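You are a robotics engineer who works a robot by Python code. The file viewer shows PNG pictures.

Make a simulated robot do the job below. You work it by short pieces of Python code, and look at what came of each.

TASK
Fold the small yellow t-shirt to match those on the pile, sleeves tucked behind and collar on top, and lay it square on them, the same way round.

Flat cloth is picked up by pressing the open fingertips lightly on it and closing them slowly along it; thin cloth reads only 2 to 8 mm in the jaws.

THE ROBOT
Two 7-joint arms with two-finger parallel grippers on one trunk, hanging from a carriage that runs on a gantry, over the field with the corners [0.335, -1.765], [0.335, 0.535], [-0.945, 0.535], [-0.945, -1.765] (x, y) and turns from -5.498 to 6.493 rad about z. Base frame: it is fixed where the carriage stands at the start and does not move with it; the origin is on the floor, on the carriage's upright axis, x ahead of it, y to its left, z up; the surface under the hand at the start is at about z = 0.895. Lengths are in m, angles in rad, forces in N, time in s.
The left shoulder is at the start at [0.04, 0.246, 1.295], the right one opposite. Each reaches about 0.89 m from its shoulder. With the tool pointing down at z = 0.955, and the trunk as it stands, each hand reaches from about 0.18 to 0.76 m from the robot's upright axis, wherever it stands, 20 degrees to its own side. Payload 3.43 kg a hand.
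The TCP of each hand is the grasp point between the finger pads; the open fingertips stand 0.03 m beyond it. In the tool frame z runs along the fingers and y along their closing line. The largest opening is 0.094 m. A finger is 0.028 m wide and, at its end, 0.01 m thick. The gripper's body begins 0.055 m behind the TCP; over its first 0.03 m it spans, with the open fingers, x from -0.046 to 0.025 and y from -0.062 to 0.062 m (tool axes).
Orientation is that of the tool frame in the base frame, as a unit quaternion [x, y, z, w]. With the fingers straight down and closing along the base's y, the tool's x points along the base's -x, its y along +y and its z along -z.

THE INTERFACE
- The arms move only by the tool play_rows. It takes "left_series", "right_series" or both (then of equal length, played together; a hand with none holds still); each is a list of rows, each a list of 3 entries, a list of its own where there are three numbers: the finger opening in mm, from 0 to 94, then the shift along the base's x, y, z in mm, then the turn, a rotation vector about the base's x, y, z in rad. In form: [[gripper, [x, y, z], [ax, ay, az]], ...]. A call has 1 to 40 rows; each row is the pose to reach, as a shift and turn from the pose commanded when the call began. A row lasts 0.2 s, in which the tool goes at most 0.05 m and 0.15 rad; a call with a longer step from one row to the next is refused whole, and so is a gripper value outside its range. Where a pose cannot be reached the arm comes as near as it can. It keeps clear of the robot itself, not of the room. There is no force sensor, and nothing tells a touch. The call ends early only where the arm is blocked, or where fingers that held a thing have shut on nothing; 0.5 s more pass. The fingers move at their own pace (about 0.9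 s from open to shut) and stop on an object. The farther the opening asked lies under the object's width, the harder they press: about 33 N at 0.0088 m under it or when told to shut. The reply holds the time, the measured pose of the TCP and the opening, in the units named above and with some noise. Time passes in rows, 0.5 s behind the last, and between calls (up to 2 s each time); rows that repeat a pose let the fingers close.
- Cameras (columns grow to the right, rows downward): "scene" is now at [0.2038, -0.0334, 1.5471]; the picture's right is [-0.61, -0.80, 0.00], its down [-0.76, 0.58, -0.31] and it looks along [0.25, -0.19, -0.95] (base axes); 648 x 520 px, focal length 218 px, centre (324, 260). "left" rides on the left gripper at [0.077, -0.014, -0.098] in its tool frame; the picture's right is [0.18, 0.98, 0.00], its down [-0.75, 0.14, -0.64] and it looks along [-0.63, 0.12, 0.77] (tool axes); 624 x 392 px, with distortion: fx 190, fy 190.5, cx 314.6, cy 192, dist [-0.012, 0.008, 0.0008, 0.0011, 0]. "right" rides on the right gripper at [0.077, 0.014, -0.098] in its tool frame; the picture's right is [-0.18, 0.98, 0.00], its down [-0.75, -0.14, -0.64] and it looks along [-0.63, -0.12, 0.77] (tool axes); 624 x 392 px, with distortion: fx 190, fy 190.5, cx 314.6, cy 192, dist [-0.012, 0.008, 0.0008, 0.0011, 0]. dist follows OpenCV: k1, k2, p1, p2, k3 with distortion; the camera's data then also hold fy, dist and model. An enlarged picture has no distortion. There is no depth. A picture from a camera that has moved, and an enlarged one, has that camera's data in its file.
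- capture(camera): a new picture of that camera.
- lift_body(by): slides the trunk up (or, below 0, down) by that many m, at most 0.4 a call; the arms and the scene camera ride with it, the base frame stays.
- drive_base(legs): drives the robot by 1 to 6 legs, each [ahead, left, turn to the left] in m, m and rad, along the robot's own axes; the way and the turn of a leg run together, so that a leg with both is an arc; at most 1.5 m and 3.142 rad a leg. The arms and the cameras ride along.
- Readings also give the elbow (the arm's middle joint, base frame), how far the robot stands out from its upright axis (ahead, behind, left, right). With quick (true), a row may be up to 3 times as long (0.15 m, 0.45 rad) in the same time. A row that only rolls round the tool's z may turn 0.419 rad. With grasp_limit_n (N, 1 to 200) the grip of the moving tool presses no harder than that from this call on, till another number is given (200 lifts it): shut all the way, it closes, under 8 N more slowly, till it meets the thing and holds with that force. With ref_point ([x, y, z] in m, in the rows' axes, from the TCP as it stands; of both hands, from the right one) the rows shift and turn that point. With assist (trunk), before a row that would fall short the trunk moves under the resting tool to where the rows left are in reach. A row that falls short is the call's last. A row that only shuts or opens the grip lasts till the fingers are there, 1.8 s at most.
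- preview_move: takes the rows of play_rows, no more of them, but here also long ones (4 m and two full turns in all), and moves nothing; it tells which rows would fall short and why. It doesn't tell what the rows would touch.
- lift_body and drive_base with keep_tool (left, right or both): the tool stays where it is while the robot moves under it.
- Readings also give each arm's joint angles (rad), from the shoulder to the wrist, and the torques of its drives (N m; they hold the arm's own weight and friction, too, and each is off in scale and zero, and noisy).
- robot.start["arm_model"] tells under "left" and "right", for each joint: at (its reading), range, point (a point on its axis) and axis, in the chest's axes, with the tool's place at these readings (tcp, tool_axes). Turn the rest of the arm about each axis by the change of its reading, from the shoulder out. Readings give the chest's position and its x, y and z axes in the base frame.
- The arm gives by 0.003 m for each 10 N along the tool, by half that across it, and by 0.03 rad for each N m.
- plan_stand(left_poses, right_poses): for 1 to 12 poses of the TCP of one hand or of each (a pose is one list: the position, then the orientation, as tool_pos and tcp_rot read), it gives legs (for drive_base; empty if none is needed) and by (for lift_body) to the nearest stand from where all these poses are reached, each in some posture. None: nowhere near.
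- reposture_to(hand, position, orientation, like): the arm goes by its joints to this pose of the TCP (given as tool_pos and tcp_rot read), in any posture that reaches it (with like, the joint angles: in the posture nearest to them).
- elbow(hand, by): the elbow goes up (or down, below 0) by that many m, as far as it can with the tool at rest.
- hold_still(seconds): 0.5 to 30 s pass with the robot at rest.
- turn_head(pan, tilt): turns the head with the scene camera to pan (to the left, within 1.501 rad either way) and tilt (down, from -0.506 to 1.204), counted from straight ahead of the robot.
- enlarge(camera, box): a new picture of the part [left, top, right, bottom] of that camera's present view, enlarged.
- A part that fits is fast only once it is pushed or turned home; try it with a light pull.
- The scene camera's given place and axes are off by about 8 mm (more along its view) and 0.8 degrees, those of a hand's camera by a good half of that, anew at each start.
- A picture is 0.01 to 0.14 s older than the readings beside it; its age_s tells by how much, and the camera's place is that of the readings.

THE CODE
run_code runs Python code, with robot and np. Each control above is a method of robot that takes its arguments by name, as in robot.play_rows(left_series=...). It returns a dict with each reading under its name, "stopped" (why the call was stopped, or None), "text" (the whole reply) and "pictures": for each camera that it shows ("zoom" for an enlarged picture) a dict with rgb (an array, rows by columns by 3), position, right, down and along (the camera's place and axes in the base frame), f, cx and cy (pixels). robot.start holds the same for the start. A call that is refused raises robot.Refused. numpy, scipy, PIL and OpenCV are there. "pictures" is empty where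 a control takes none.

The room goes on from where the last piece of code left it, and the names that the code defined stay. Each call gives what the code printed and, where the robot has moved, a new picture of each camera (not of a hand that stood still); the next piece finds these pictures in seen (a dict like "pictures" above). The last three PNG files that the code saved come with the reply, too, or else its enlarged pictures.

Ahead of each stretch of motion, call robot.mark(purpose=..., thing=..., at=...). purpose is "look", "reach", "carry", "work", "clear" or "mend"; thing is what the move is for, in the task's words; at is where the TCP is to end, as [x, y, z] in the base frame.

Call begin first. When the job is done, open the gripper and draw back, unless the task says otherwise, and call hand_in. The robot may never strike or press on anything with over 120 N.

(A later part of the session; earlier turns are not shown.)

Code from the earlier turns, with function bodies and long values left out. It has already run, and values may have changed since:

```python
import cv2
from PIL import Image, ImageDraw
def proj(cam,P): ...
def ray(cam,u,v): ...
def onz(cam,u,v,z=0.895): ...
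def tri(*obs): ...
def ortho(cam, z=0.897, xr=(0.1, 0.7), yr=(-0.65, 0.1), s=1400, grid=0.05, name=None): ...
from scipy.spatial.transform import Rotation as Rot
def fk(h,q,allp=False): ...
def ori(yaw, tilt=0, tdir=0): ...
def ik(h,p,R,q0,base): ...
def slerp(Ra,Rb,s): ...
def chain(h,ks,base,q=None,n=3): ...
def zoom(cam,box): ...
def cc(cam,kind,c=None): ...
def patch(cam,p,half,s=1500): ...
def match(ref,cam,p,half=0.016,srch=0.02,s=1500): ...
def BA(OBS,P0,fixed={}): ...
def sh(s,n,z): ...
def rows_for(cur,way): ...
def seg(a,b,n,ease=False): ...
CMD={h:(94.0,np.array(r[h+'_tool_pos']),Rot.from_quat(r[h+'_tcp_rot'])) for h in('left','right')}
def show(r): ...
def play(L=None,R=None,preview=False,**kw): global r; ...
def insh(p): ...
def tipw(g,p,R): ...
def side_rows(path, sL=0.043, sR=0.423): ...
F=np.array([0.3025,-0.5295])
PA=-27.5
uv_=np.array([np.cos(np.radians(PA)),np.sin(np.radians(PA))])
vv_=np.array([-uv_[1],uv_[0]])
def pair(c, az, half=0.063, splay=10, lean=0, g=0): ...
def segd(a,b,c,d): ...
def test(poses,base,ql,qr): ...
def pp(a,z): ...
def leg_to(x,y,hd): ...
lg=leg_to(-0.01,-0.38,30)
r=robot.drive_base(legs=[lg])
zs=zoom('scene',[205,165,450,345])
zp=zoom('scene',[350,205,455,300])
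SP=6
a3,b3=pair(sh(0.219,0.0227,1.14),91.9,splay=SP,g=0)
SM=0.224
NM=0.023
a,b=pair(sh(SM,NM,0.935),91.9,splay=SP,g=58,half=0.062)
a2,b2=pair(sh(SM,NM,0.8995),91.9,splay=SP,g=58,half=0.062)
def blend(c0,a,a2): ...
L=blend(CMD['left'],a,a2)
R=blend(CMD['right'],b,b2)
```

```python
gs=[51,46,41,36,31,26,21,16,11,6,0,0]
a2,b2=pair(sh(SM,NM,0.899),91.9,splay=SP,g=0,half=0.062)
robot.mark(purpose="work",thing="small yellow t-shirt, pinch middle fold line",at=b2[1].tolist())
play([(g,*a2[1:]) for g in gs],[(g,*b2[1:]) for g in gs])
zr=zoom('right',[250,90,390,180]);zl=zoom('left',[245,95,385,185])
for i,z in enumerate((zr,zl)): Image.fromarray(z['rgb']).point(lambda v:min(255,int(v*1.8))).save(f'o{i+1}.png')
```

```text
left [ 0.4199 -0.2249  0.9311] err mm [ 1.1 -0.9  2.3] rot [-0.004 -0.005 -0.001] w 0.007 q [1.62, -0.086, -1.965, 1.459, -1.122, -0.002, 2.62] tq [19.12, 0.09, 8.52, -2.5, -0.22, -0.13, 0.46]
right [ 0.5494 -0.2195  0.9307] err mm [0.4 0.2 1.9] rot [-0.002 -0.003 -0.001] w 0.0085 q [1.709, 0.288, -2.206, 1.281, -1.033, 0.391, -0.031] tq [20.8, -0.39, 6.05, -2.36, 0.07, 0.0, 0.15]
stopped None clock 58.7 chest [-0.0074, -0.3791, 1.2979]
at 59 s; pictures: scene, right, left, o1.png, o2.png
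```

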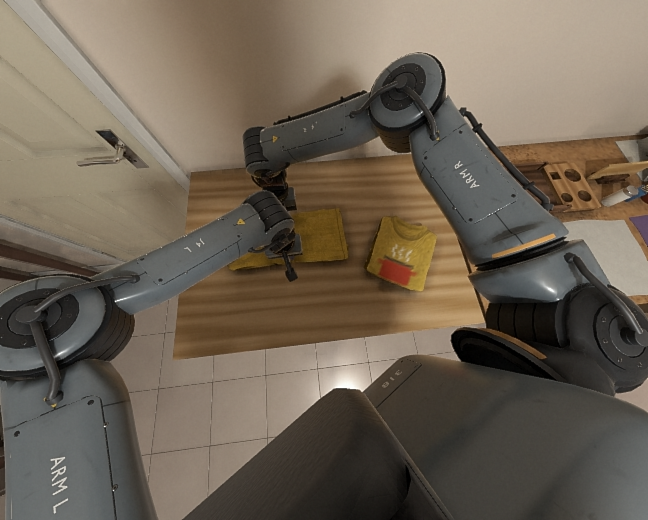

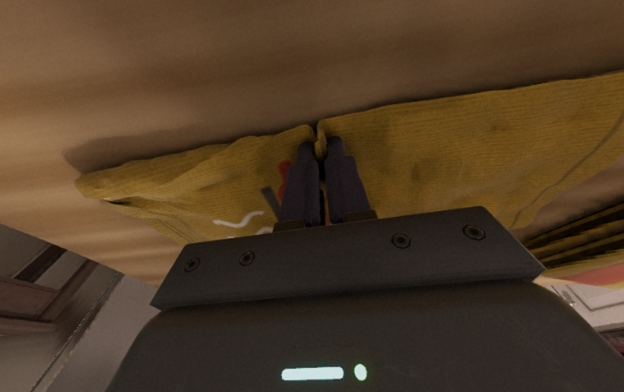

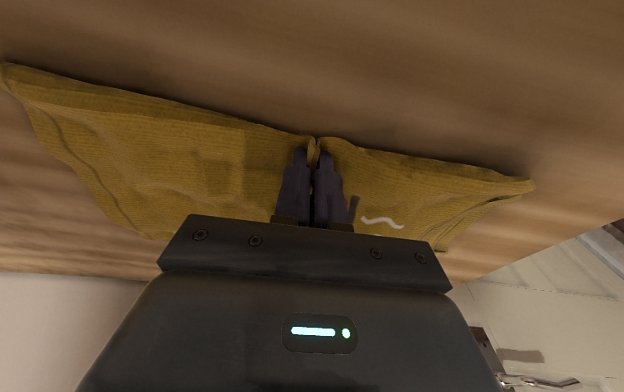

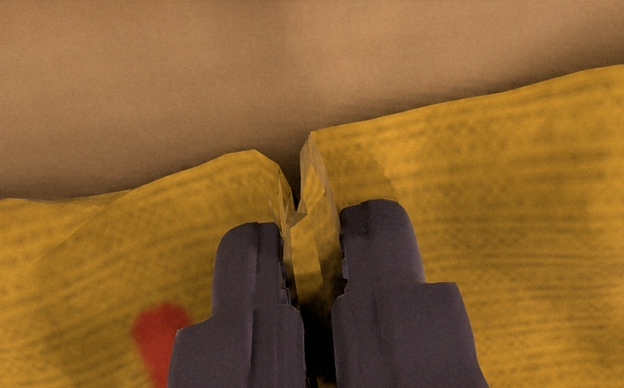

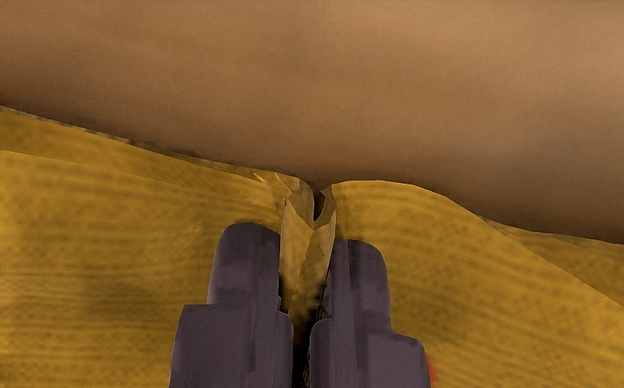

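```python
hs=[0.905,0.92,0.942,0.968,0.995,1.022,1.048,1.072,1.094,1.113,1.129,1.142,1.15]
W=[pair(sh(SM,NM,z),91.9,splay=SP,g=0,half=0.062) for z in hs]
L=[w[0] for w in W];R=[w[1] for w in W]
robot.mark(purpose="work",thing="small yellow t-shirt, fold in half",at=R[-1][1].tolist())
play(L,R)
zr=zoom('right',[240,50,400,170]);zl=zoom('left',[240,50,400,170]);zs=zoom('scene',[200,160,330,290])
for i,z in enumerate((zr,zl,zs)): Image.fromarray(z['rgb']).point(lambda v:min(255,int(v*1.5))).save(f'o{i+1}.png')
```

```text
left [ 0.4185 -0.2246  1.1797] err mm [-0.3 -0.6 -0.1] rot [-0.002 -0.001 -0.001] w 0.007 q [2.161, -0.035, -1.817, 1.559, -1.251, 0.497, 2.69] tq [19.2, 3.22, 9.97, -7.27, 0.1, -0.07, 0.44]
right [ 0.5486 -0.2203  1.1794] err mm [-0.4 -0.6 -0.4] rot [-0.002 -0.003 -0.001] w 0.0081 q [2.187, 0.276, -2.201, 1.34, -1.302, 0.773, -0.099] tq [21.44, -0.34, 6.03, -5.38, -0.11, 0.1, 0.12]
stopped None clock 61.8 chest [-0.0079, -0.3792, 1.295]
at 62 s; pictures: scene, right, left, o1.png, o2.png, o3.png
```

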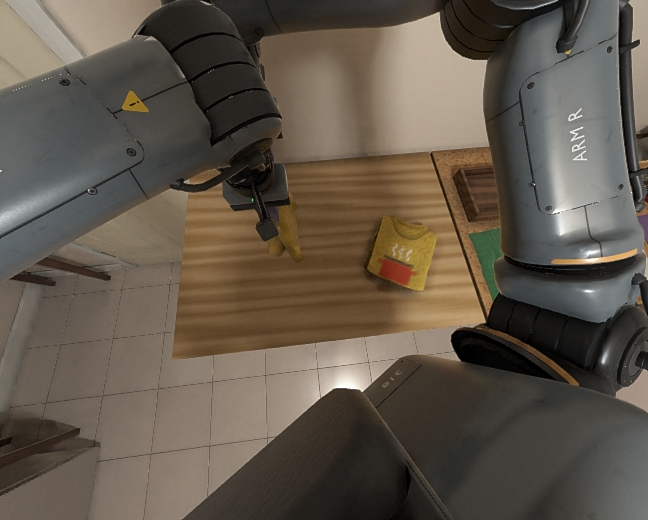

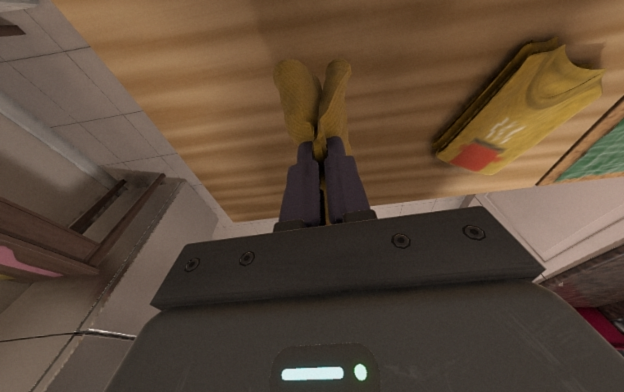

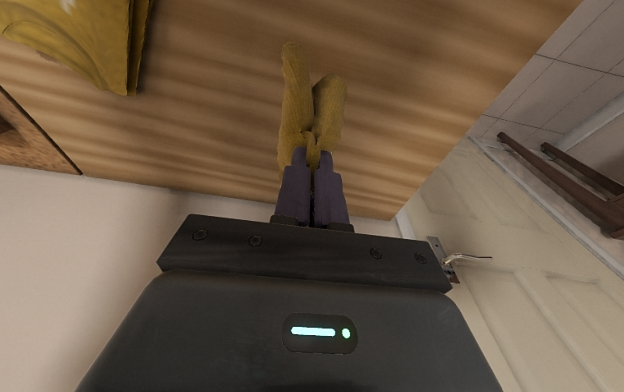

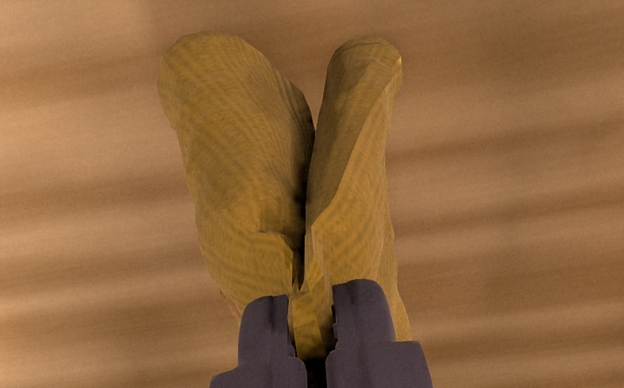

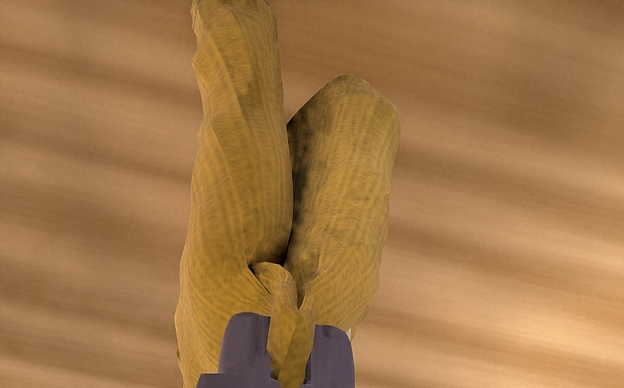

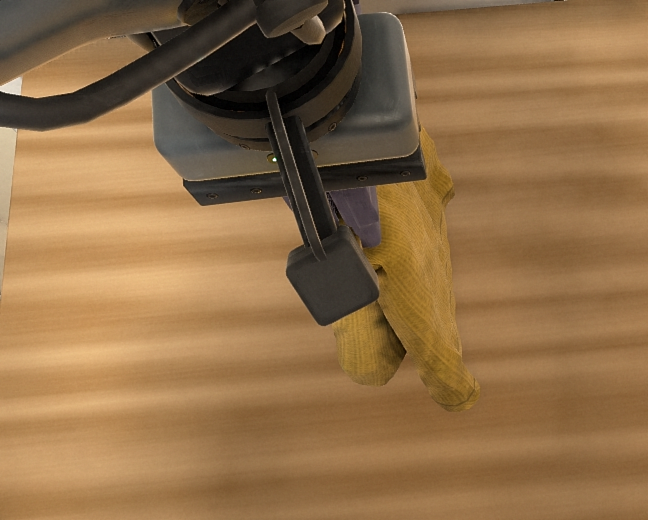

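```python
cs=cc(zs,'scene');cl=cc(seen['left'],'left');cr=cc(seen['right'],'right')
p,e=tri((cs,462,408),(cl,291,42));print('hem near',p,insh(p),e)
p,e=tri((cs,372,385),(cl,331,74));print('collar near',p,insh(p),e)
for z in (0.95,0.97,1.0): print(z,'hem far',insh(onz(cr,340,60,z)),'collar far',insh(onz(cr,291,59,z)),'hem near',insh(onz(cl,291,42,z)),'collar near',insh(onz(cl,331,74,z)),'scene hem far',insh(onz(cs,455,190,z)))
z1_=zoom('left',[245,25,365,115]);z2_=zoom('scene',[260,200,320,270])
for i,z in enumerate((z1_,z2_)): Image.fromarray(z['rgb']).point(lambda v:min(255,int(v*1.4))).save(f'o{i+1}.png')
```

```text
hem near [ 0.37335661 -0.26255619  0.97403105] [ 0.2611 -0.0888] [0.0015, 0.0015]
collar near [ 0.39507345 -0.20389419  0.97935452] [ 0.2031 -0.0652] [0.0028, 0.0028]
0.95 hem far [0.2663 0.0968] collar far [0.2    0.1114] hem near [ 0.2644 -0.0842] collar near [ 0.2027 -0.0572] scene hem far [0.2728 0.0976]
0.97 hem far [0.2643 0.1012] collar far [0.2023 0.1148] hem near [ 0.2626 -0.0872] collar near [ 0.2048 -0.0619] scene hem far [0.2735 0.085 ]
1.0 hem far [0.2612 0.1077] collar far [0.2056 0.12  ] hem near [ 0.2599 -0.0917] collar near [ 0.2078 -0.0689] scene hem far [0.2746 0.0661]
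at 63 s; pictures: o1.png, o2.png
```

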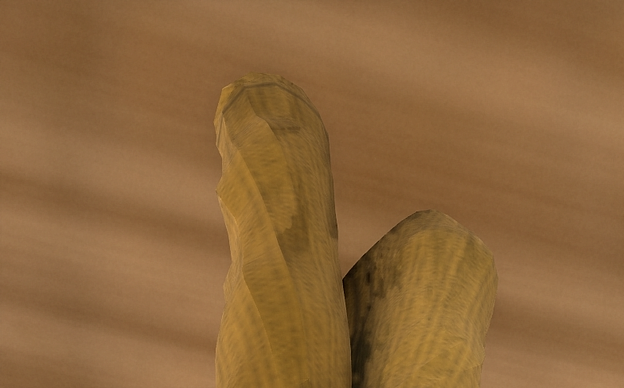

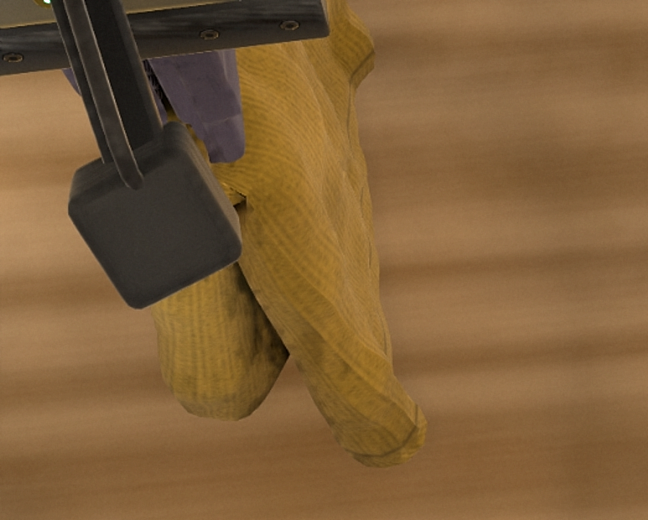

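```python
ql=np.array(r['left_joint angles']);qr=np.array(r['right_joint angles'])
cp=np.array(r['chest position']);hd0=np.degrees(np.arctan2(r['chest axes'][0][1],r['chest axes'][0][0]));print(hd0)
def P_(c,az,lean=0,g=0): return pair(c,az,half=0.062,splay=SP,lean=lean,g=g)
put=[P_(pp(0.245,1.15),PA,15),P_(pp(0.245,1.11),PA,18),P_(pp(0.13,1.063),PA,28),P_(pp(0.02,0.945),PA,50),P_(pp(-0.02,0.975),PA,40),P_(pp(-0.03,1.03),PA,20)]
for d,lat,dh in [(0.39,0,0),(0.39,0.06,0),(0.39,0.12,0),(0.42,0.06,0),(0.42,0.12,0),(0.45,0.06,0),(0.42,0.12,-12)]:
    bxy=F-d*uv_+lat*vv_;hd=PA+dh
    rel_=Rot.from_euler('z',-hd,degrees=True).apply(np.r_[F+0.245*uv_-bxy,0])
    c1=Rot.from_euler('z',hd0,degrees=True).apply(rel_)+[cp[0],cp[1],1.15]
    print(d,lat,dh,np.round(c1,3))
    a,b=test([P_((sh(SM,NM,1.15)+c1)/2,(91.9+hd0-dh)/2,7),P_(c1,hd0-dh,15)],(cp[0],cp[1],1.295,hd0),ql,qr)
    test(put,(*np.round(bxy,3),1.295,hd),a[-1],b[-1])
```

```text
30.95589595049119
0.39 0 0 [ 0.537 -0.053  1.15 ]
(np.float64(-0.0079), np.float64(-0.3792), 1.295, np.float64(30.95589595049119)) ['0.35', '0.34'] ['0.32', '0.34'] [np.float64(0.15), np.float64(0.16)]
(np.float64(-0.043), np.float64(-0.349), 1.295, -27.5) ['0.35', '0.36', '0.38', '0.08', '0.07', '0.09'] ['0.34', '0.36', '0.38', '0.08', '0.07', '0.09'] [np.float64(0.16), np.float64(0.16), np.float64(0.16), np.float64(0.07), np.float64(0.1), np.float64(0.16)]
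0.39 0.06 0 [ 0.568 -0.104  1.15 ]
(np.float64(-0.0079), np.float64(-0.3792), 1.295, np.float64(30.95589595049119)) ['0.35', '0.35'] ['0.31', '0.33'] [np.float64(0.15), np.float64(0.16)]
(np.float64(-0.016), np.float64(-0.296), 1.295, -27.5) ['0.35', '0.36', '0.39', '0.06', '0.17', '0.22'] ['0.33', '0.36', '0.37', '0.12', '0.00!', '0.00!'] [np.float64(0.16), np.float64(0.16), np.float64(0.16), np.float64(0.14), np.float64(0.16), np.float64(0.16)]
0.39 0.12 0 [ 0.598 -0.155  1.15 ]
(np.float64(-0.0079), np.float64(-0.3792), 1.295, np.float64(30.95589595049119)) ['0.30', '0.27'] ['0.29', '0.32'] [np.float64(0.15), np.float64(0.15)]
(np.float64(0.012), np.float64(-0.243), 1.295, -27.5) ['0.27', '0.32', '0.38', '0.00', '0.07', '0.36'] ['0.32', '0.34', '0.35', '0.00!', '0.00!', '0.00!'] [np.float64(0.15), np.float64(0.16), np.float64(0.16), np.float64(0.1), np.float64(0.16), np.float64(0.16)]
0.42 0.06 0 [ 0.593 -0.089  1.15 ]
(np.float64(-0.0079), np.float64(-0.3792), 1.295, np.float64(30.95589595049119)) ['0.34', '0.33'] ['0.30', '0.33'] [np.float64(0.14), np.float64(0.15)]
(np.float64(-0.042), np.float64(-0.282), 1.295, -27.5) ['0.33', '0.35', '0.39', '0.14', '0.24', '0.30'] ['0.33', '0.35', '0.38', '0.18', '0.05', '0.09'] [np.float64(0.15), np.float64(0.16), np.float64(0.16), np.float64(0.15), np.float64(0.13), np.float64(0.16)]
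0.42 0.12 0 [ 0.624 -0.14   1.15 ]
(np.float64(-0.0079), np.float64(-0.3792), 1.295, np.float64(30.95589595049119)) ['0.27', '0.16'] ['0.29', '0.31'] [np.float64(0.14), np.float64(0.14)]
(np.float64(-0.015), np.float64(-0.229), 1.295, -27.5) ['0.16', '0.24', '0.38', '0.10', '0.15', '0.39'] ['0.31', '0.34', '0.37', '0.12', '0.00', '0.05'] [np.float64(0.14), np.float64(0.16), np.float64(0.16), np.float64(0.15), np.float64(0.16), np.float64(0.16)]
0.45 0.06 0 [ 0.619 -0.073  1.15 ]
(np.float64(-0.0079), np.float64(-0.3792), 1.295, np.float64(30.95589595049119)) ['0.33', '0.24'] ['0.29', '0.31'] [np.float64(0.14), np.float64(0.13)]
(np.float64(-0.069), np.float64(-0.268), 1.295, -27.5) ['0.24', '0.33', '0.39', '0.20', '0.28', '0.39'] ['0.31', '0.34', '0.39', '0.24', '0.13', '0.19'] [np.float64(0.13), np.float64(0.15), np.float64(0.16), np.float64(0.16), np.float64(0.15), np.float64(0.16)]
0.42 0.12 -12 [ 0.561 -0.014  1.15 ]
(np.float64(-0.0079), np.float64(-0.3792), 1.295, np.float64(30.95589595049119)) ['0.33', '0.31'] ['0.31', '0.33'] [np.float64(0.14), np.float64(0.14)]
(np.float64(-0.015), np.float64(-0.229), 1.295, -39.5) ['0.31', '0.33', '0.35', '0.07', '0.19', '0.29'] ['0.33', '0.36', '0.42', '0.26', '0.15', '0.22'] [np.float64(0.14), np.float64(0.16), np.float64(0.16), np.float64(0.15), np.float64(0.16), np.float64(0.16)]
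at 63 s; pictures: none, as the robot has not moved
```

```python
d,lat=0.43,0.04
c0=sh(SM,NM,1.15);c1=Rot.from_euler('z',hd0,degrees=True).apply([0.655,-lat,0])+[cp[0],cp[1],1.16]
W=[]
for s in np.arange(1,14)/13:
    s=0.4*s+0.6*(0.5-0.5*np.cos(np.pi*s))
    W.append(P_(c0+(c1-c0)*s,91.9+(hd0-91.9)*s,15*s))
L=[w[0] for w in W];R=[w[1] for w in W]
t=play(L,R,preview=True)
if 'every row' in t:
    robot.mark(purpose="carry",thing="small yellow t-shirt, to the pile",at=P_(pp(0.225,1.16),PA,15)[1][1].tolist())
    play(L,R)
    if not r['stopped']:
        bxy=F-d*uv_+lat*vv_;lg=leg_to(bxy[0],bxy[1],PA);print(lg)
        rb=r
        r=robot.drive_base(legs=[lg]);print(r['text'])
```

```text
every row is in reach
left [ 0.5341 -0.0252  1.1888] err mm [-0.2 -0.5 -0. ] rot [-0.004  0.001  0.002] w 0.007 q [2.18, 0.003, -2.285, 1.155, -0.911, 0.632, 1.264] tq [24.62, 1.62, 7.23, -8.99, 0.28, -0.37, 0.45]
right [ 0.6008 -0.1369  1.1889] err mm [-0.5 -0.5  0.1] rot [0.004 0.002 0.002] w 0.0078 q [2.035, 0.269, -1.946, 1.192, -1.248, 0.363, 0.949] tq [23.22, 0.25, 7.36, -4.0, 0.63, -0.14, 0.14]
stopped None clock 66.6 chest [-0.0079, -0.3791, 1.2949]
[-0.052206494165554375, 0.08901261101498346, -1.0209655442984407]
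clock: 69.8
left_tool_pos: [0.5252, -0.5713, 1.1889]
left_tcp_rot: [0.849, 0.51, 0.022, 0.139]
left_width: 0.0067
left_joint angles: [2.182, 0.003, -2.283, 1.157, -0.911, 0.632, 1.264]
left_joint torques: [24.35, 2.23, 7.18, -9.06, 0.34, -0.26, 0.4]
left_elbow: [0.335, -0.248, 1.472]
right_tool_pos: [0.4652, -0.6869, 1.1888]
right_tcp_rot: [-0.519, 0.843, -0.084, 0.112]
right_width: 0.0078
right_joint angles: [2.033, 0.265, -1.948, 1.187, -1.253, 0.365, 0.951]
right_joint torques: [23.2, -0.02, 7.73, -4.39, 0.41, -0.26, 0.08]
right_elbow: [0.104, -0.726, 1.434]
trunk travel left (down, up): [-0.528, 0.253]
robot x, y, heading: [-0.0573, -0.2936, -0.476]
stands out: [0.68, 0.09, 0.32, 0.39]
chest position: [-0.0601, -0.2952, 1.2949]
chest axes: [[0.8875, -0.4608, 0.0], [0.4608, 0.8875, -0.0001], [0.0, 0.0001, 1.0]]
head pan, tilt: [-0.651, 1.253]
at 70 s; pictures: scene, right, left
```

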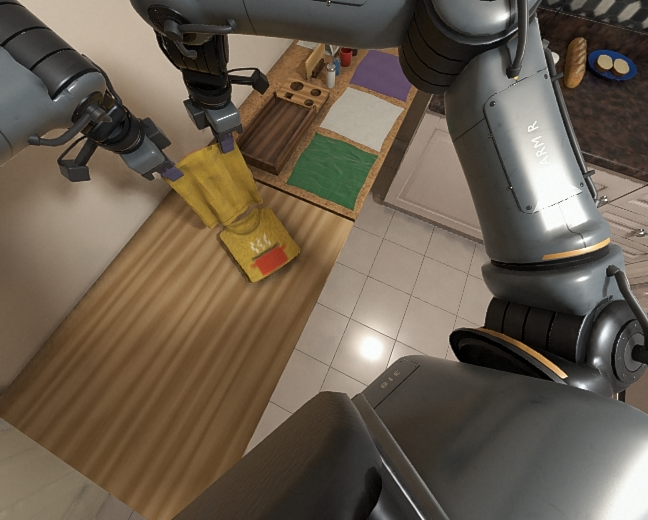

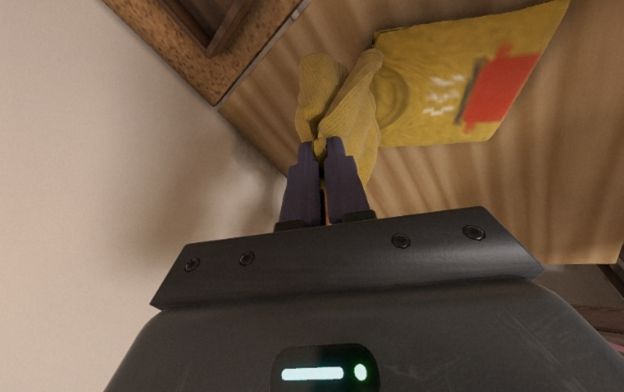

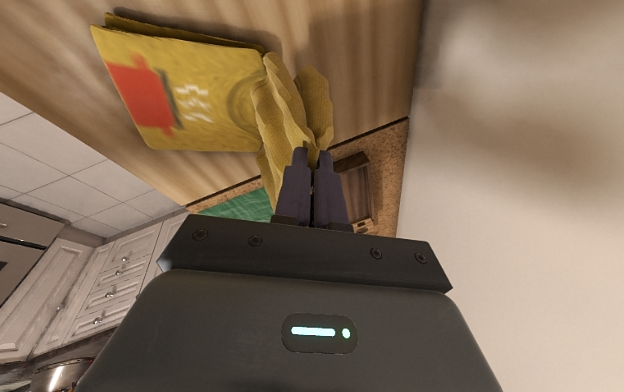

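```python
for h in CMD: CMD[h]=(0.0,np.array(r[h+'_tool_pos']),Rot.from_quat(r[h+'_tcp_rot']))
def inp(p): d=np.array(p[:2])-F;return np.round([d@uv_,d@vv_,p[2]],4)
for h in CMD: print(h,inp(CMD[h][1]+0.03*CMD[h][2].apply([0,0,1])))
zs=zoom('scene',[150,130,330,290]);zr=zoom('right',[260,20,460,190]);zl=zoom('left',[180,30,380,190])
```

```text
left [0.2246 0.0626 1.1601]
right [ 0.2247 -0.0613  1.16  ]
at 71 s; pictures: 104_zoom.png, 105_zoom.png, 106_zoom.png
```

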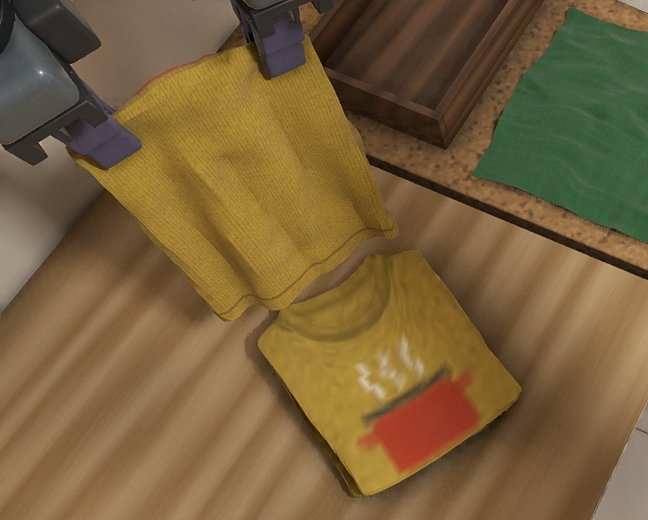

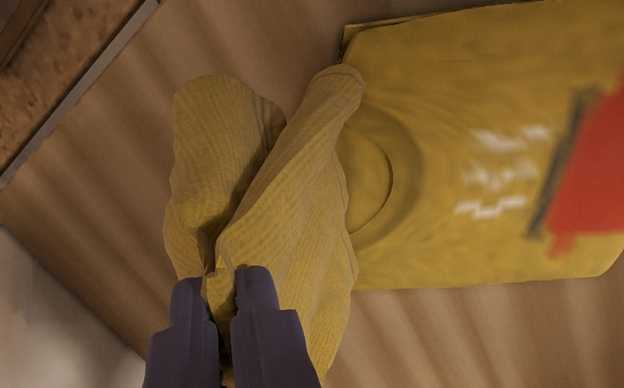

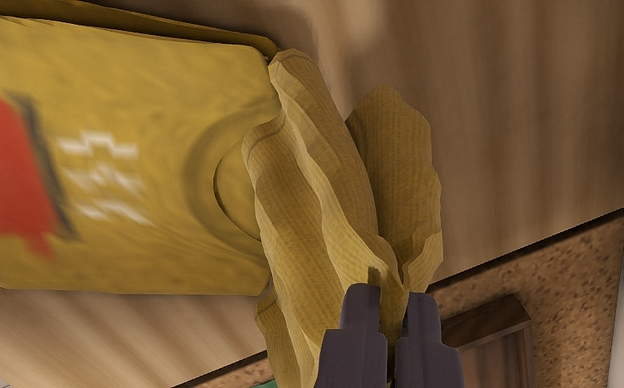

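```python
cs=cc(zs,'scene');cl=cc(zl,'left');cr=cc(zr,'right')
for nm,o in {'hem L':((cs,226,321),(cl,272,54)),'hem R':((cs,398,234),(cr,358,70)),'hem mid':((cs,277,311),(cl,245,140))}.items():
    p,e=tri(*o);print(nm,inp(p),e)
for nm,uv in {'foldL':(366,495),'foldR':(521,392),'shL':(259,343),'shR':(420,251),'tipL':(279,312),'tipR':(369,256)}.items(): print(nm,inp(onz(cs,*uv,0.927)))
for z in (0.97,0.99):print(inp(onz(cr,205,76,z)),inp(onz(cl,385,86,z)))
```

```text
hem L [0.2016 0.0953 0.9665] [0.0005, 0.0005]
hem R [ 0.1852 -0.078   0.9656] [0.0012, 0.0012]
hem mid [0.1846 0.0522 0.966 ] [0.0025, 0.0025]
foldL [0.0025 0.0841 0.927 ]
foldR [-7.00e-04 -8.28e-02  9.27e-01]
shL [0.1907 0.0876 0.927 ]
shR [ 0.1833 -0.0896  0.927 ]
tipL [0.2082 0.0561 0.927 ]
tipR [ 0.209  -0.0459  0.927 ]
[ 0.2697 -0.0899  0.97  ] [0.2651 0.0888 0.97  ]
[ 0.2641 -0.0935  0.99  ] [0.2597 0.0933 0.99  ]
at 71 s; pictures: none, as the robot has not moved
```

```python
path=[(0.238,1.153,16),(0.253,1.139,17),(0.262,1.121,18),(0.259,1.108,19),(0.243,1.104,20),(0.219,1.104,22),(0.192,1.102,24),(0.165,1.096,26),(0.138,1.084,29),
      (0.112,1.066,32),(0.088,1.044,35),(0.067,1.020,38),(0.049,0.996,41),(0.035,0.975,44),(0.024,0.959,47),(0.018,0.950,50),(0.016,0.946,50)]
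def PW(path,lat=-0.001):
    W=[P_(np.r_[F+q[0]*uv_+lat*vv_,q[1]],PA,q[2],q[3] if len(q)>3 else 0) for q in path];return [w[0] for w in W],[w[1] for w in W]
L,R=PW(path)
t=play(L,R,preview=True)
if 'every row' in t:
    robot.mark(purpose="carry",thing="small yellow t-shirt, lay on the pile",at=R[-1][1].tolist())
    play(L[:9],R[:9])
    zs=zoom('scene',[170,150,330,290]);zr=zoom('right',[200,20,440,190]);zl=zoom('left',[200,20,440,190])
```

```text
every row is in reach
left [ 0.4418 -0.5294  1.1105] err mm [0.1 0.3 0.4] rot [-0.001  0.002 -0.002] w 0.0067 q [2.126, 0.229, -2.11, 1.799, -0.937, -0.061, 1.532] tq [21.03, 0.85, 9.89, -6.79, 0.17, -0.44, 0.4]
right [ 0.3809 -0.6451  1.1101] err mm [-0.6  0.1  0. ] rot [ 0.005  0.001 -0.   ] w 0.0078 q [1.979, 0.539, -1.927, 1.902, -1.105, -0.18, 1.321] tq [18.75, -1.33, 9.77, -2.57, 0.37, -0.44, 0.08]
stopped None clock 73.1 chest [-0.0602, -0.295, 1.2942]
at 73 s; pictures: scene, right, left, 109_zoom.png, 110_zoom.png, 111_zoom.png
```

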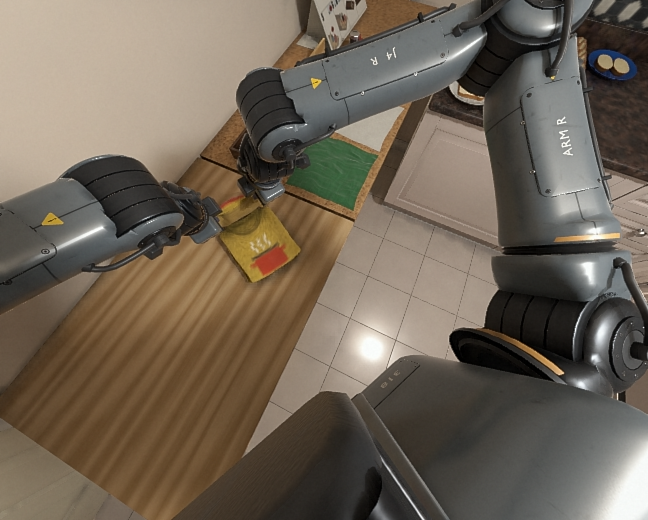

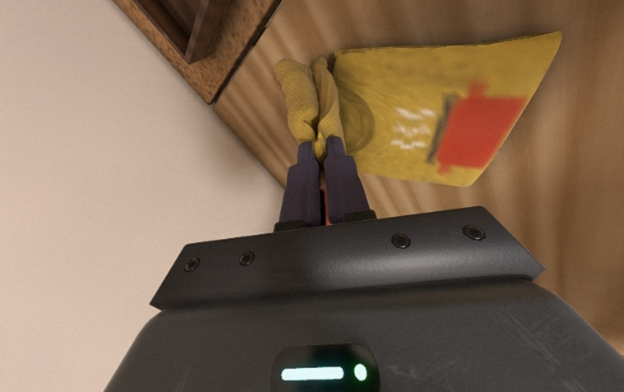

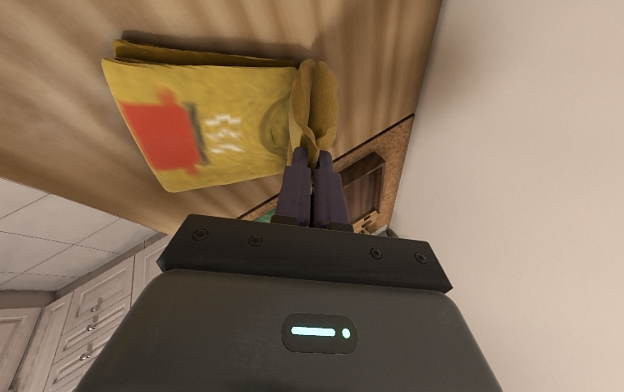

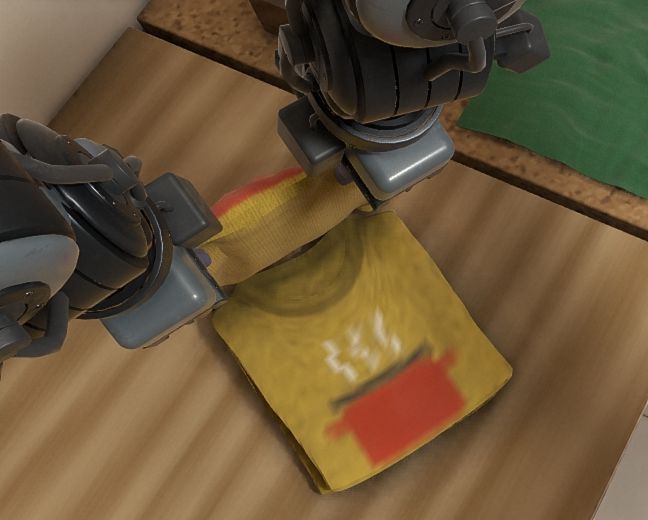

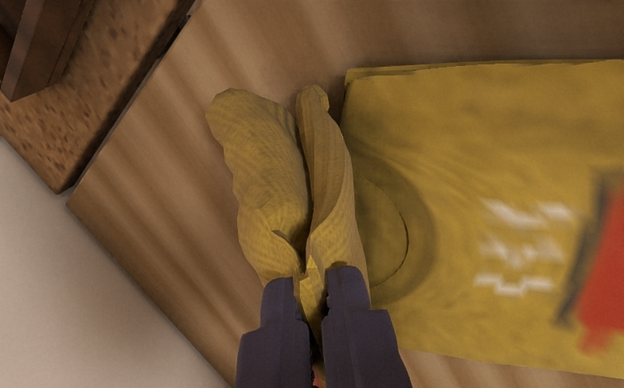

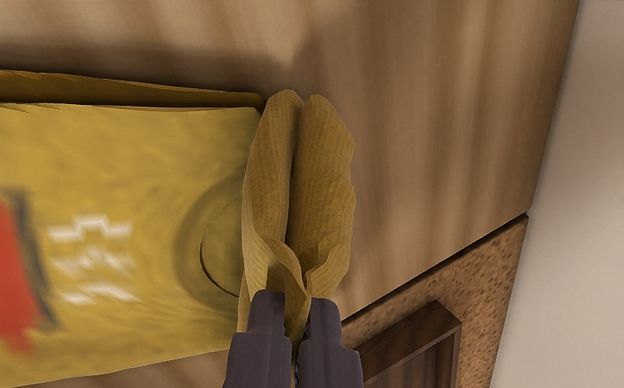

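```python
robot.mark(purpose="carry",thing="small yellow t-shirt, lay on the pile",at=R[-1][1].tolist())
play(L[9:],R[9:])
zs=zoom('scene',[200,180,330,290]);zr=zoom('right',[160,40,420,220]);zl=zoom('left',[230,40,490,220])
ortho(cc(zs,'scene'),z=0.945,xr=(0.2,0.6),yr=(-0.78,-0.38),s=2000,name='o1.png')
Image.fromarray(zr['rgb']).save('o2.png');Image.fromarray(zl['rgb']).save('o3.png')
```

```text
left [ 0.3258 -0.4699  0.9654] err mm [-0.2 -0.5  0.2] rot [ 0.005 -0.002 -0.001] w 0.0067 q [1.847, -0.161, -2.325, 2.129, -1.267, -0.902, 2.351] tq [17.67, 0.86, 7.15, -1.53, -0.92, -0.52, 0.4]
right [ 0.2656 -0.5848  0.9652] err mm [-0.3  0.2  0. ] rot [0.004 0.002 0.002] w 0.0078 q [1.653, 0.368, -2.19, 2.276, -1.232, -1.173, 1.887] tq [15.86, -0.52, 6.73, 1.81, -0.37, -0.66, 0.19]
stopped None clock 75.5 chest [-0.0601, -0.2952, 1.2949]
at 76 s; pictures: scene, right, left, o1.png, o2.png, o3.png
```

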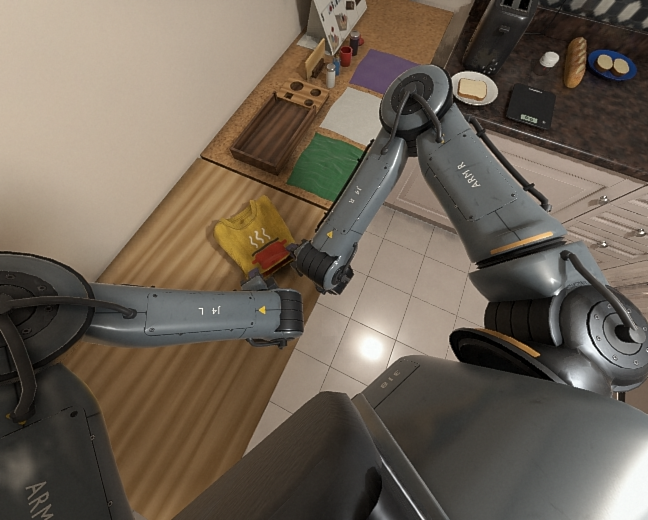

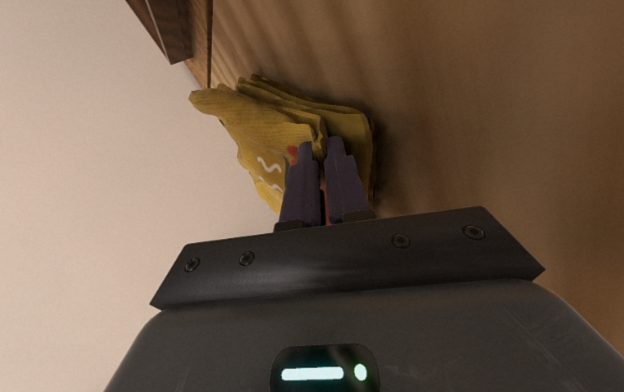

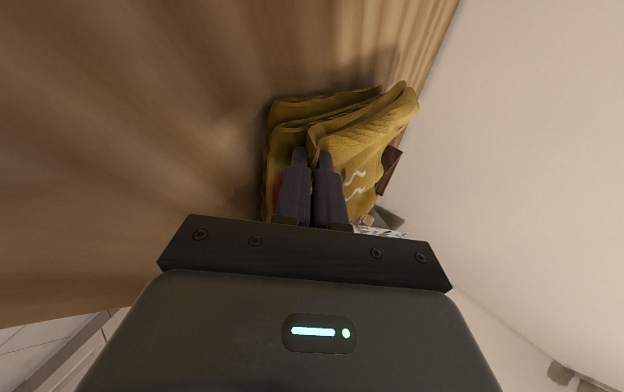

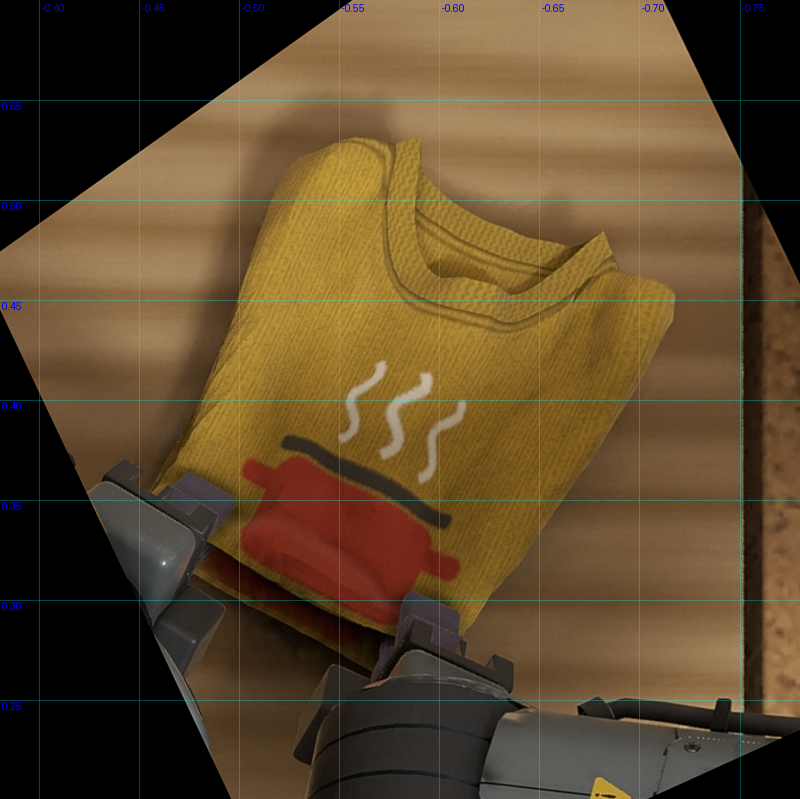

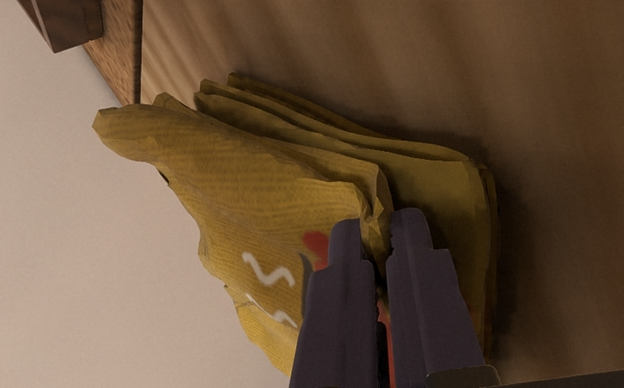

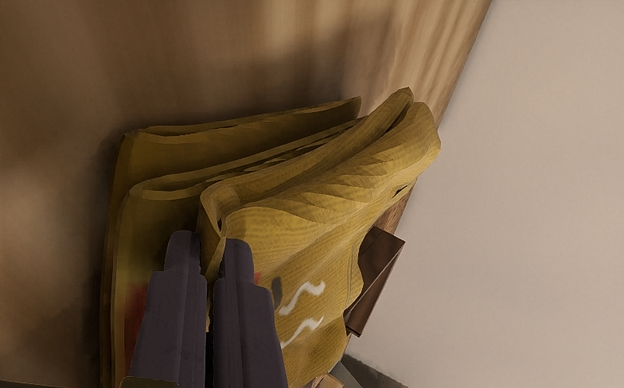

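```python
cs=cc(zs,'scene');cl=cc(zl,'left');cr=cc(zr,'right')
def o2p(u,v,z=0.945): return proj(cs,[0.6-v/2000,-0.38-u/2000,z])
for nm,o in {'shR':((cs,*o2p(674,293)),(cr,94,124)),'handleR':((cs,*o2p(458,572)),(cr,308,234)),'steamR':((cs,*o2p(463,403)),(cr,245,256)),'steamL':((cs,*o2p(383,363)),(cl,323,285)),'lidL':((cs,*o2p(284,441)),(cl,276,278)),'shL':((cs,*o2p(345,139)),(cl,440,145))}.items():
    p,e=tri(*o);print(nm,inp(p),e)
def portho(cam,z,name,s=2400):
    a0,a1,b0,b1=-0.06,0.28,-0.16,0.16
    vv,uu=np.mgrid[0:int((a1-a0)*s),0:int((b1-b0)*s)]
    A=a1-vv/s;B=b1-uu/s
    P=np.concatenate([F+A[...,None]*uv_+B[...,None]*vv_,np.full(A.shape+(1,),z)],-1)
    q=np.nan_to_num(proj(cam,P),nan=-10).astype(np.float32)
    I=Image.fromarray(cv2.remap(cam['rgb'],q[...,0],q[...,1],cv2.INTER_CUBIC));D=ImageDraw.Draw(I,'RGBA')
    for a in np.arange(-0.05,0.28,0.05):D.line([(0,(a1-a)*s),(I.width,(a1-a)*s)],fill=(0,255,255,60));D.text((2,(a1-a)*s),f"{a:.2f}",fill=(0,0,255))
    for b in np.arange(-0.15,0.16,0.05):D.line([((b1-b)*s,0),((b1-b)*s,I.height)],fill=(0,255,255,60));D.text(((b1-b)*s,2),f"{b:.2f}",fill=(0,0,255))
    pl=[(0.345,-0.455),(0.264,-0.606),(0.4275,-0.6935),(0.468,-0.669),(0.478,-0.617),(0.5145,-0.5825),(0.514,-0.536),(0.345,-0.455)]
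    D.line([((b1-(np.array(p)-F)@vv_)*s,(a1-(np.array(p)-F)@uv_)*s) for p in pl],fill=(255,0,255,255),width=2)
    I.save(name)
portho(cs,0.952,'o1.png');portho(cc(zp,'scene'),0.927,'o2.png')
```

```text
shR [ 0.1967 -0.0912  0.9775] [0.0004, 0.0004]
handleR [ 0.0437 -0.0646  0.953 ] [0.0005, 0.0005]
steamR [ 0.1151 -0.0276  0.9587] [0.0001, 0.0001]
steamL [0.1123 0.0165 0.963 ] [0.0005, 0.0005]
lidL [0.0606 0.0423 0.9553] [0.0009, 0.0009]
shL [0.1967 0.0826 0.9676] [0.0005, 0.0005]
at 76 s; pictures: o1.png, o2.png
```

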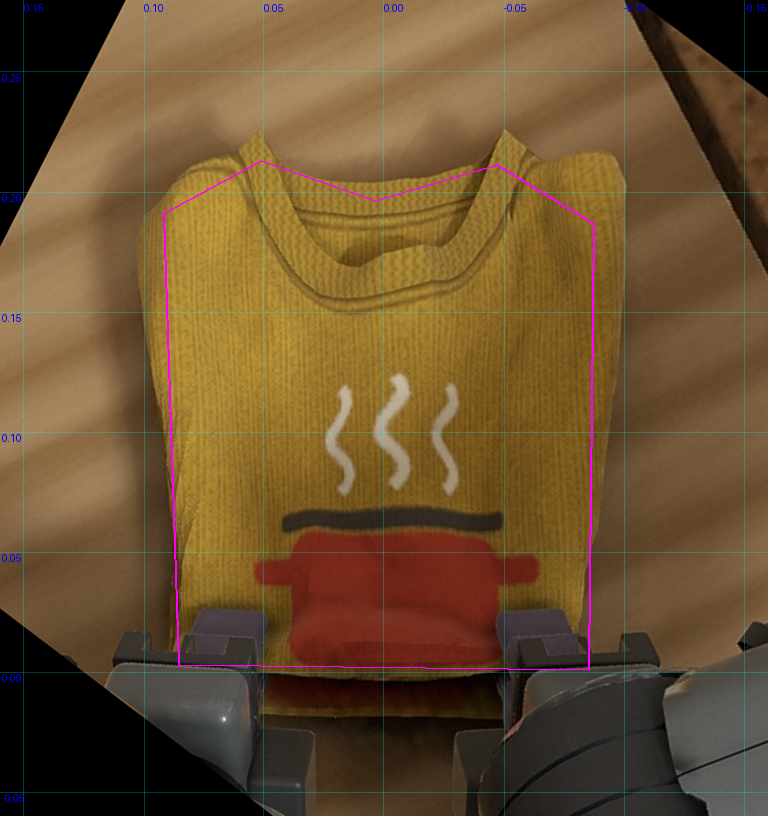

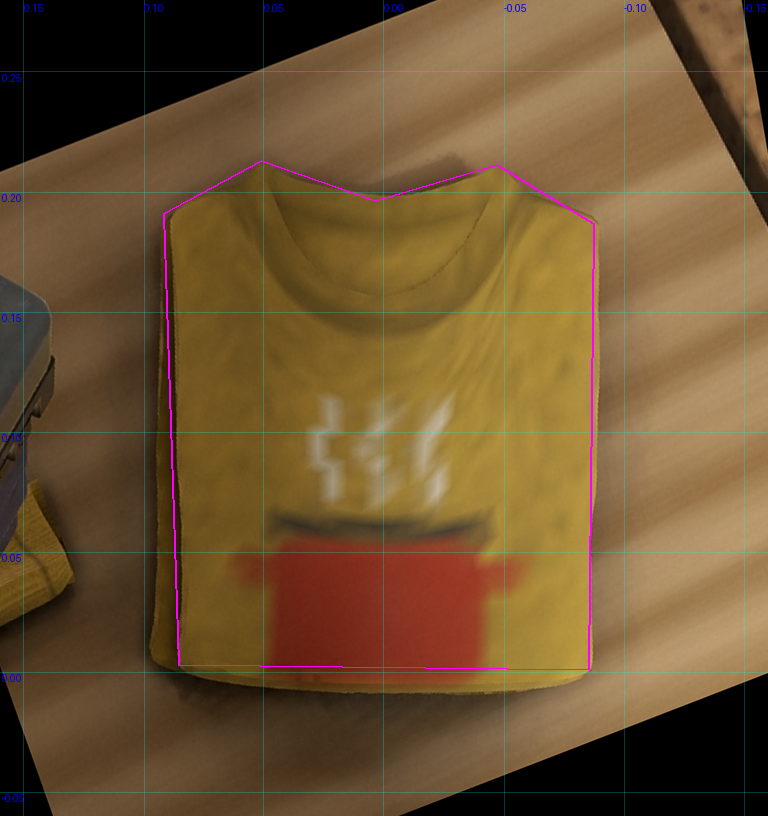

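```python
rel=[(0.0135,0.946,50,0),(0.0115,0.946,50,0),(0.0115,0.948,50,22),(0.011,0.949,50,26),(0.009,0.950,50,26),(0.001,0.953,50,26),(-0.013,0.959,48,26),(-0.027,0.970,44,26),(-0.036,0.988,38,26)]
L,R=PW(rel,0.0)
for a_,z_,ln,hf in [(-0.038,1.008,31,0.075),(-0.034,1.025,24,0.098),(-0.026,1.036,18,0.122),(-0.02,1.04,14,0.135)]:
    a,b=pair(pp(a_,z_),PA,half=hf,splay=SP,lean=ln,g=26);L.append(a);R.append(b)
t=play(L,R,preview=True)
if 'every row' in t:
    robot.mark(purpose="clear",thing="small yellow t-shirt",at=R[-1][1].tolist())
    play(L,R)
    zs=zoom('scene',[200,180,330,290]);zr=zoom('right',[140,60,400,230]);zl=zoom('left',[240,60,500,230])
    portho(cc(zs,'scene'),0.955,'o1.png')
    Image.fromarray(zr['rgb']).save('o2.png');Image.fromarray(zl['rgb']).save('o3.png')
```

```text
right hand would fall short: row 11, 12, 13 (row 11: joint 4, 6 at its end (1 is at the shoulder); short by 0.008 m and 0.035 rad; another posture of the arm reaches the last pose; with assist the robot looks for a place from which the rows are in reach)
at 76 s; pictures: scene
```

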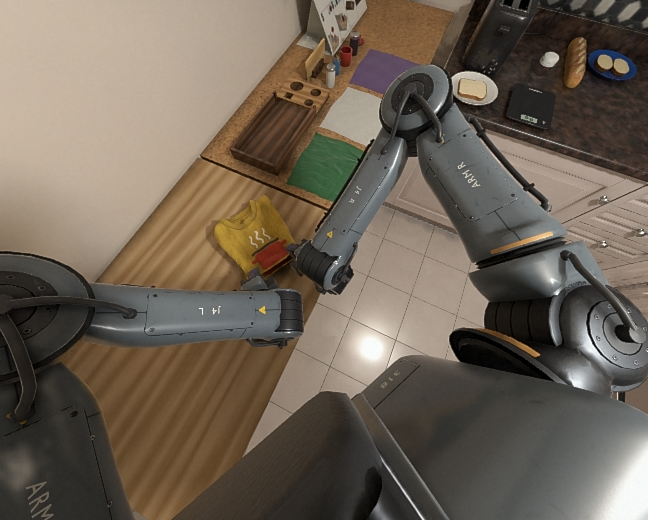

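```python
rel=[(0.0135,0.946,50,0),(0.0115,0.946,50,0),(0.0115,0.948,50,22),(0.011,0.949,50,26),(0.009,0.950,50,26),(0.001,0.953,49,26),(-0.012,0.959,45,26),(-0.024,0.969,38,26),(-0.032,0.984,30,26)]
L,R=PW(rel,0.0)
for a_,z_,ln,hf in [(-0.032,1.002,22,0.072),(-0.025,1.018,14,0.092),(-0.014,1.028,6,0.115),(-0.005,1.032,0,0.13)]:
    a,b=pair(pp(a_,z_),PA,half=hf,splay=SP,lean=ln,g=26);L.append(a);R.append(b)
t=play(L,R,preview=True)
if 'every row' in t:
    robot.mark(purpose="clear",thing="small yellow t-shirt",at=R[-1][1].tolist())
    play(L,R)
    zs=zoom('scene',[200,180,330,290]);zr=zoom('right',[140,60,400,230]);zl=zoom('left',[240,60,500,230])
    portho(cc(zs,'scene'),0.955,'o1.png')
    Image.fromarray(zr['rgb']).save('o2.png');Image.fromarray(zl['rgb']).save('o3.png')
```

```text
every row is in reach
left [ 0.3592 -0.4089  1.062 ] err mm [-0.3  0.2  0.2] rot [-0.007  0.001 -0.004] w 0.0255 q [2.035, 0.478, -2.042, 2.023, -1.058, 0.271, 1.527] tq [19.94, -0.72, 10.38, -4.0, 0.04, -0.07, 0.45]
right [ 0.2365 -0.6456  1.062 ] err mm [-0.1 -0.3  0.2] rot [ 0.004  0.004 -0.   ] w 0.0259 q [1.97, 0.733, -1.969, 2.073, -1.216, 0.23, 1.328] tq [17.02, -2.77, 8.79, -1.61, 0.13, -0.07, 0.14]
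stopped None clock 79.4 chest [-0.0601, -0.2951, 1.2953]
at 79 s; pictures: scene, right, left, o1.png, o2.png, o3.png
```

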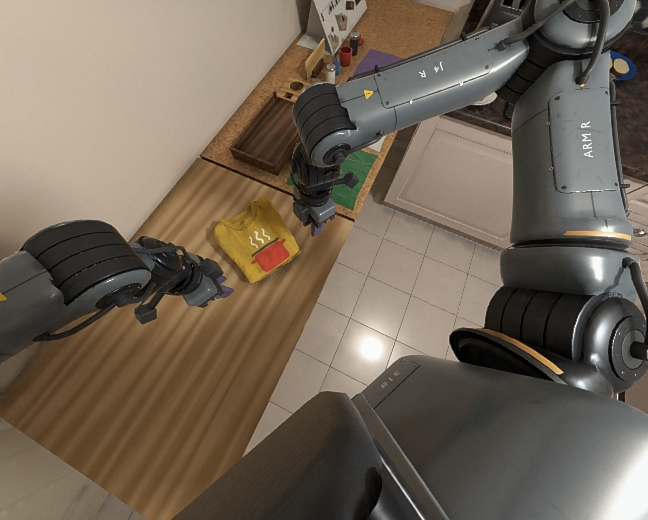

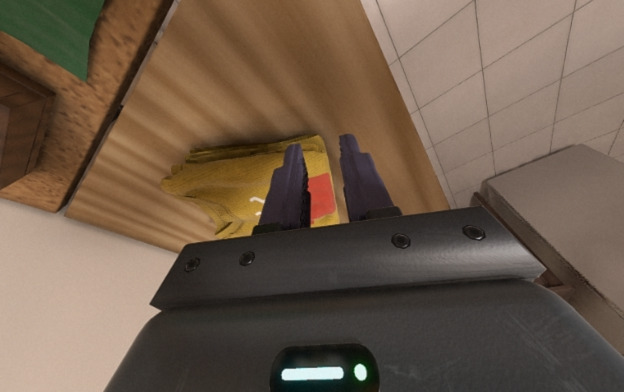

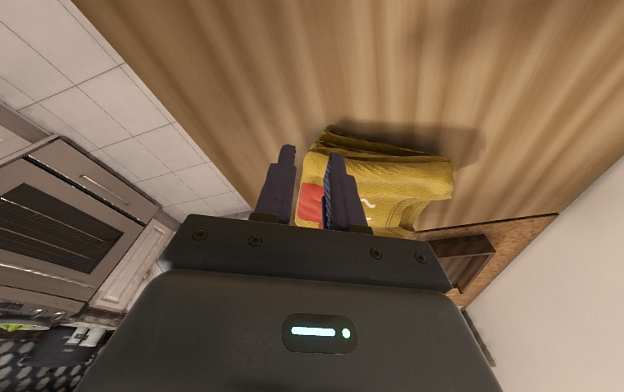

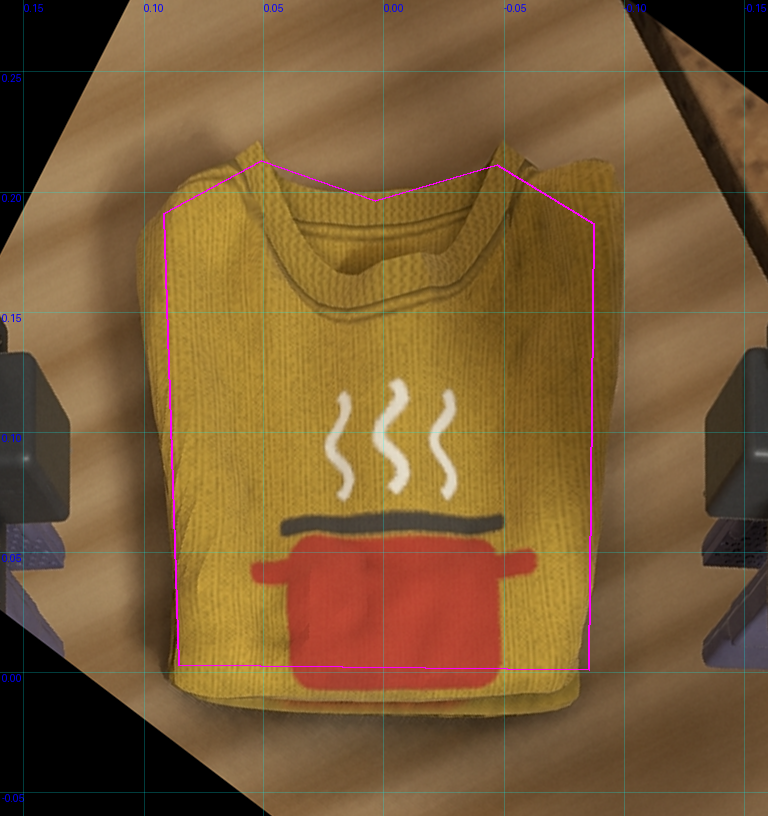

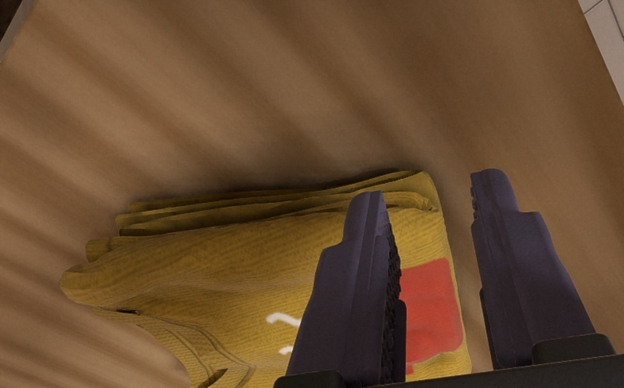

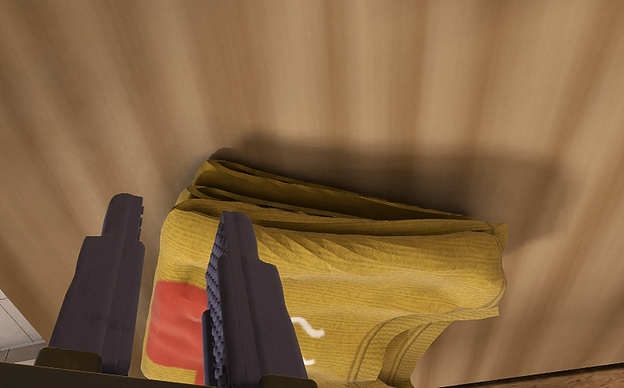

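```python
zs=zoom('scene',[205,188,313,288]);zr=zoom('right',[150,130,300,240]);zl=zoom('left',[330,125,480,240])
for i,z in enumerate((zs,zr,zl)): Image.fromarray(z['rgb']).resize((int(z['rgb'].shape[1]*1.5),int(z['rgb'].shape[0]*1.5)),Image.LANCZOS).point(lambda v:min(255,int(v*1.3))).save(f'o{i+1}.png')
```

```text
at 79 s; pictures: o1.png, o2.png, o3.png
```

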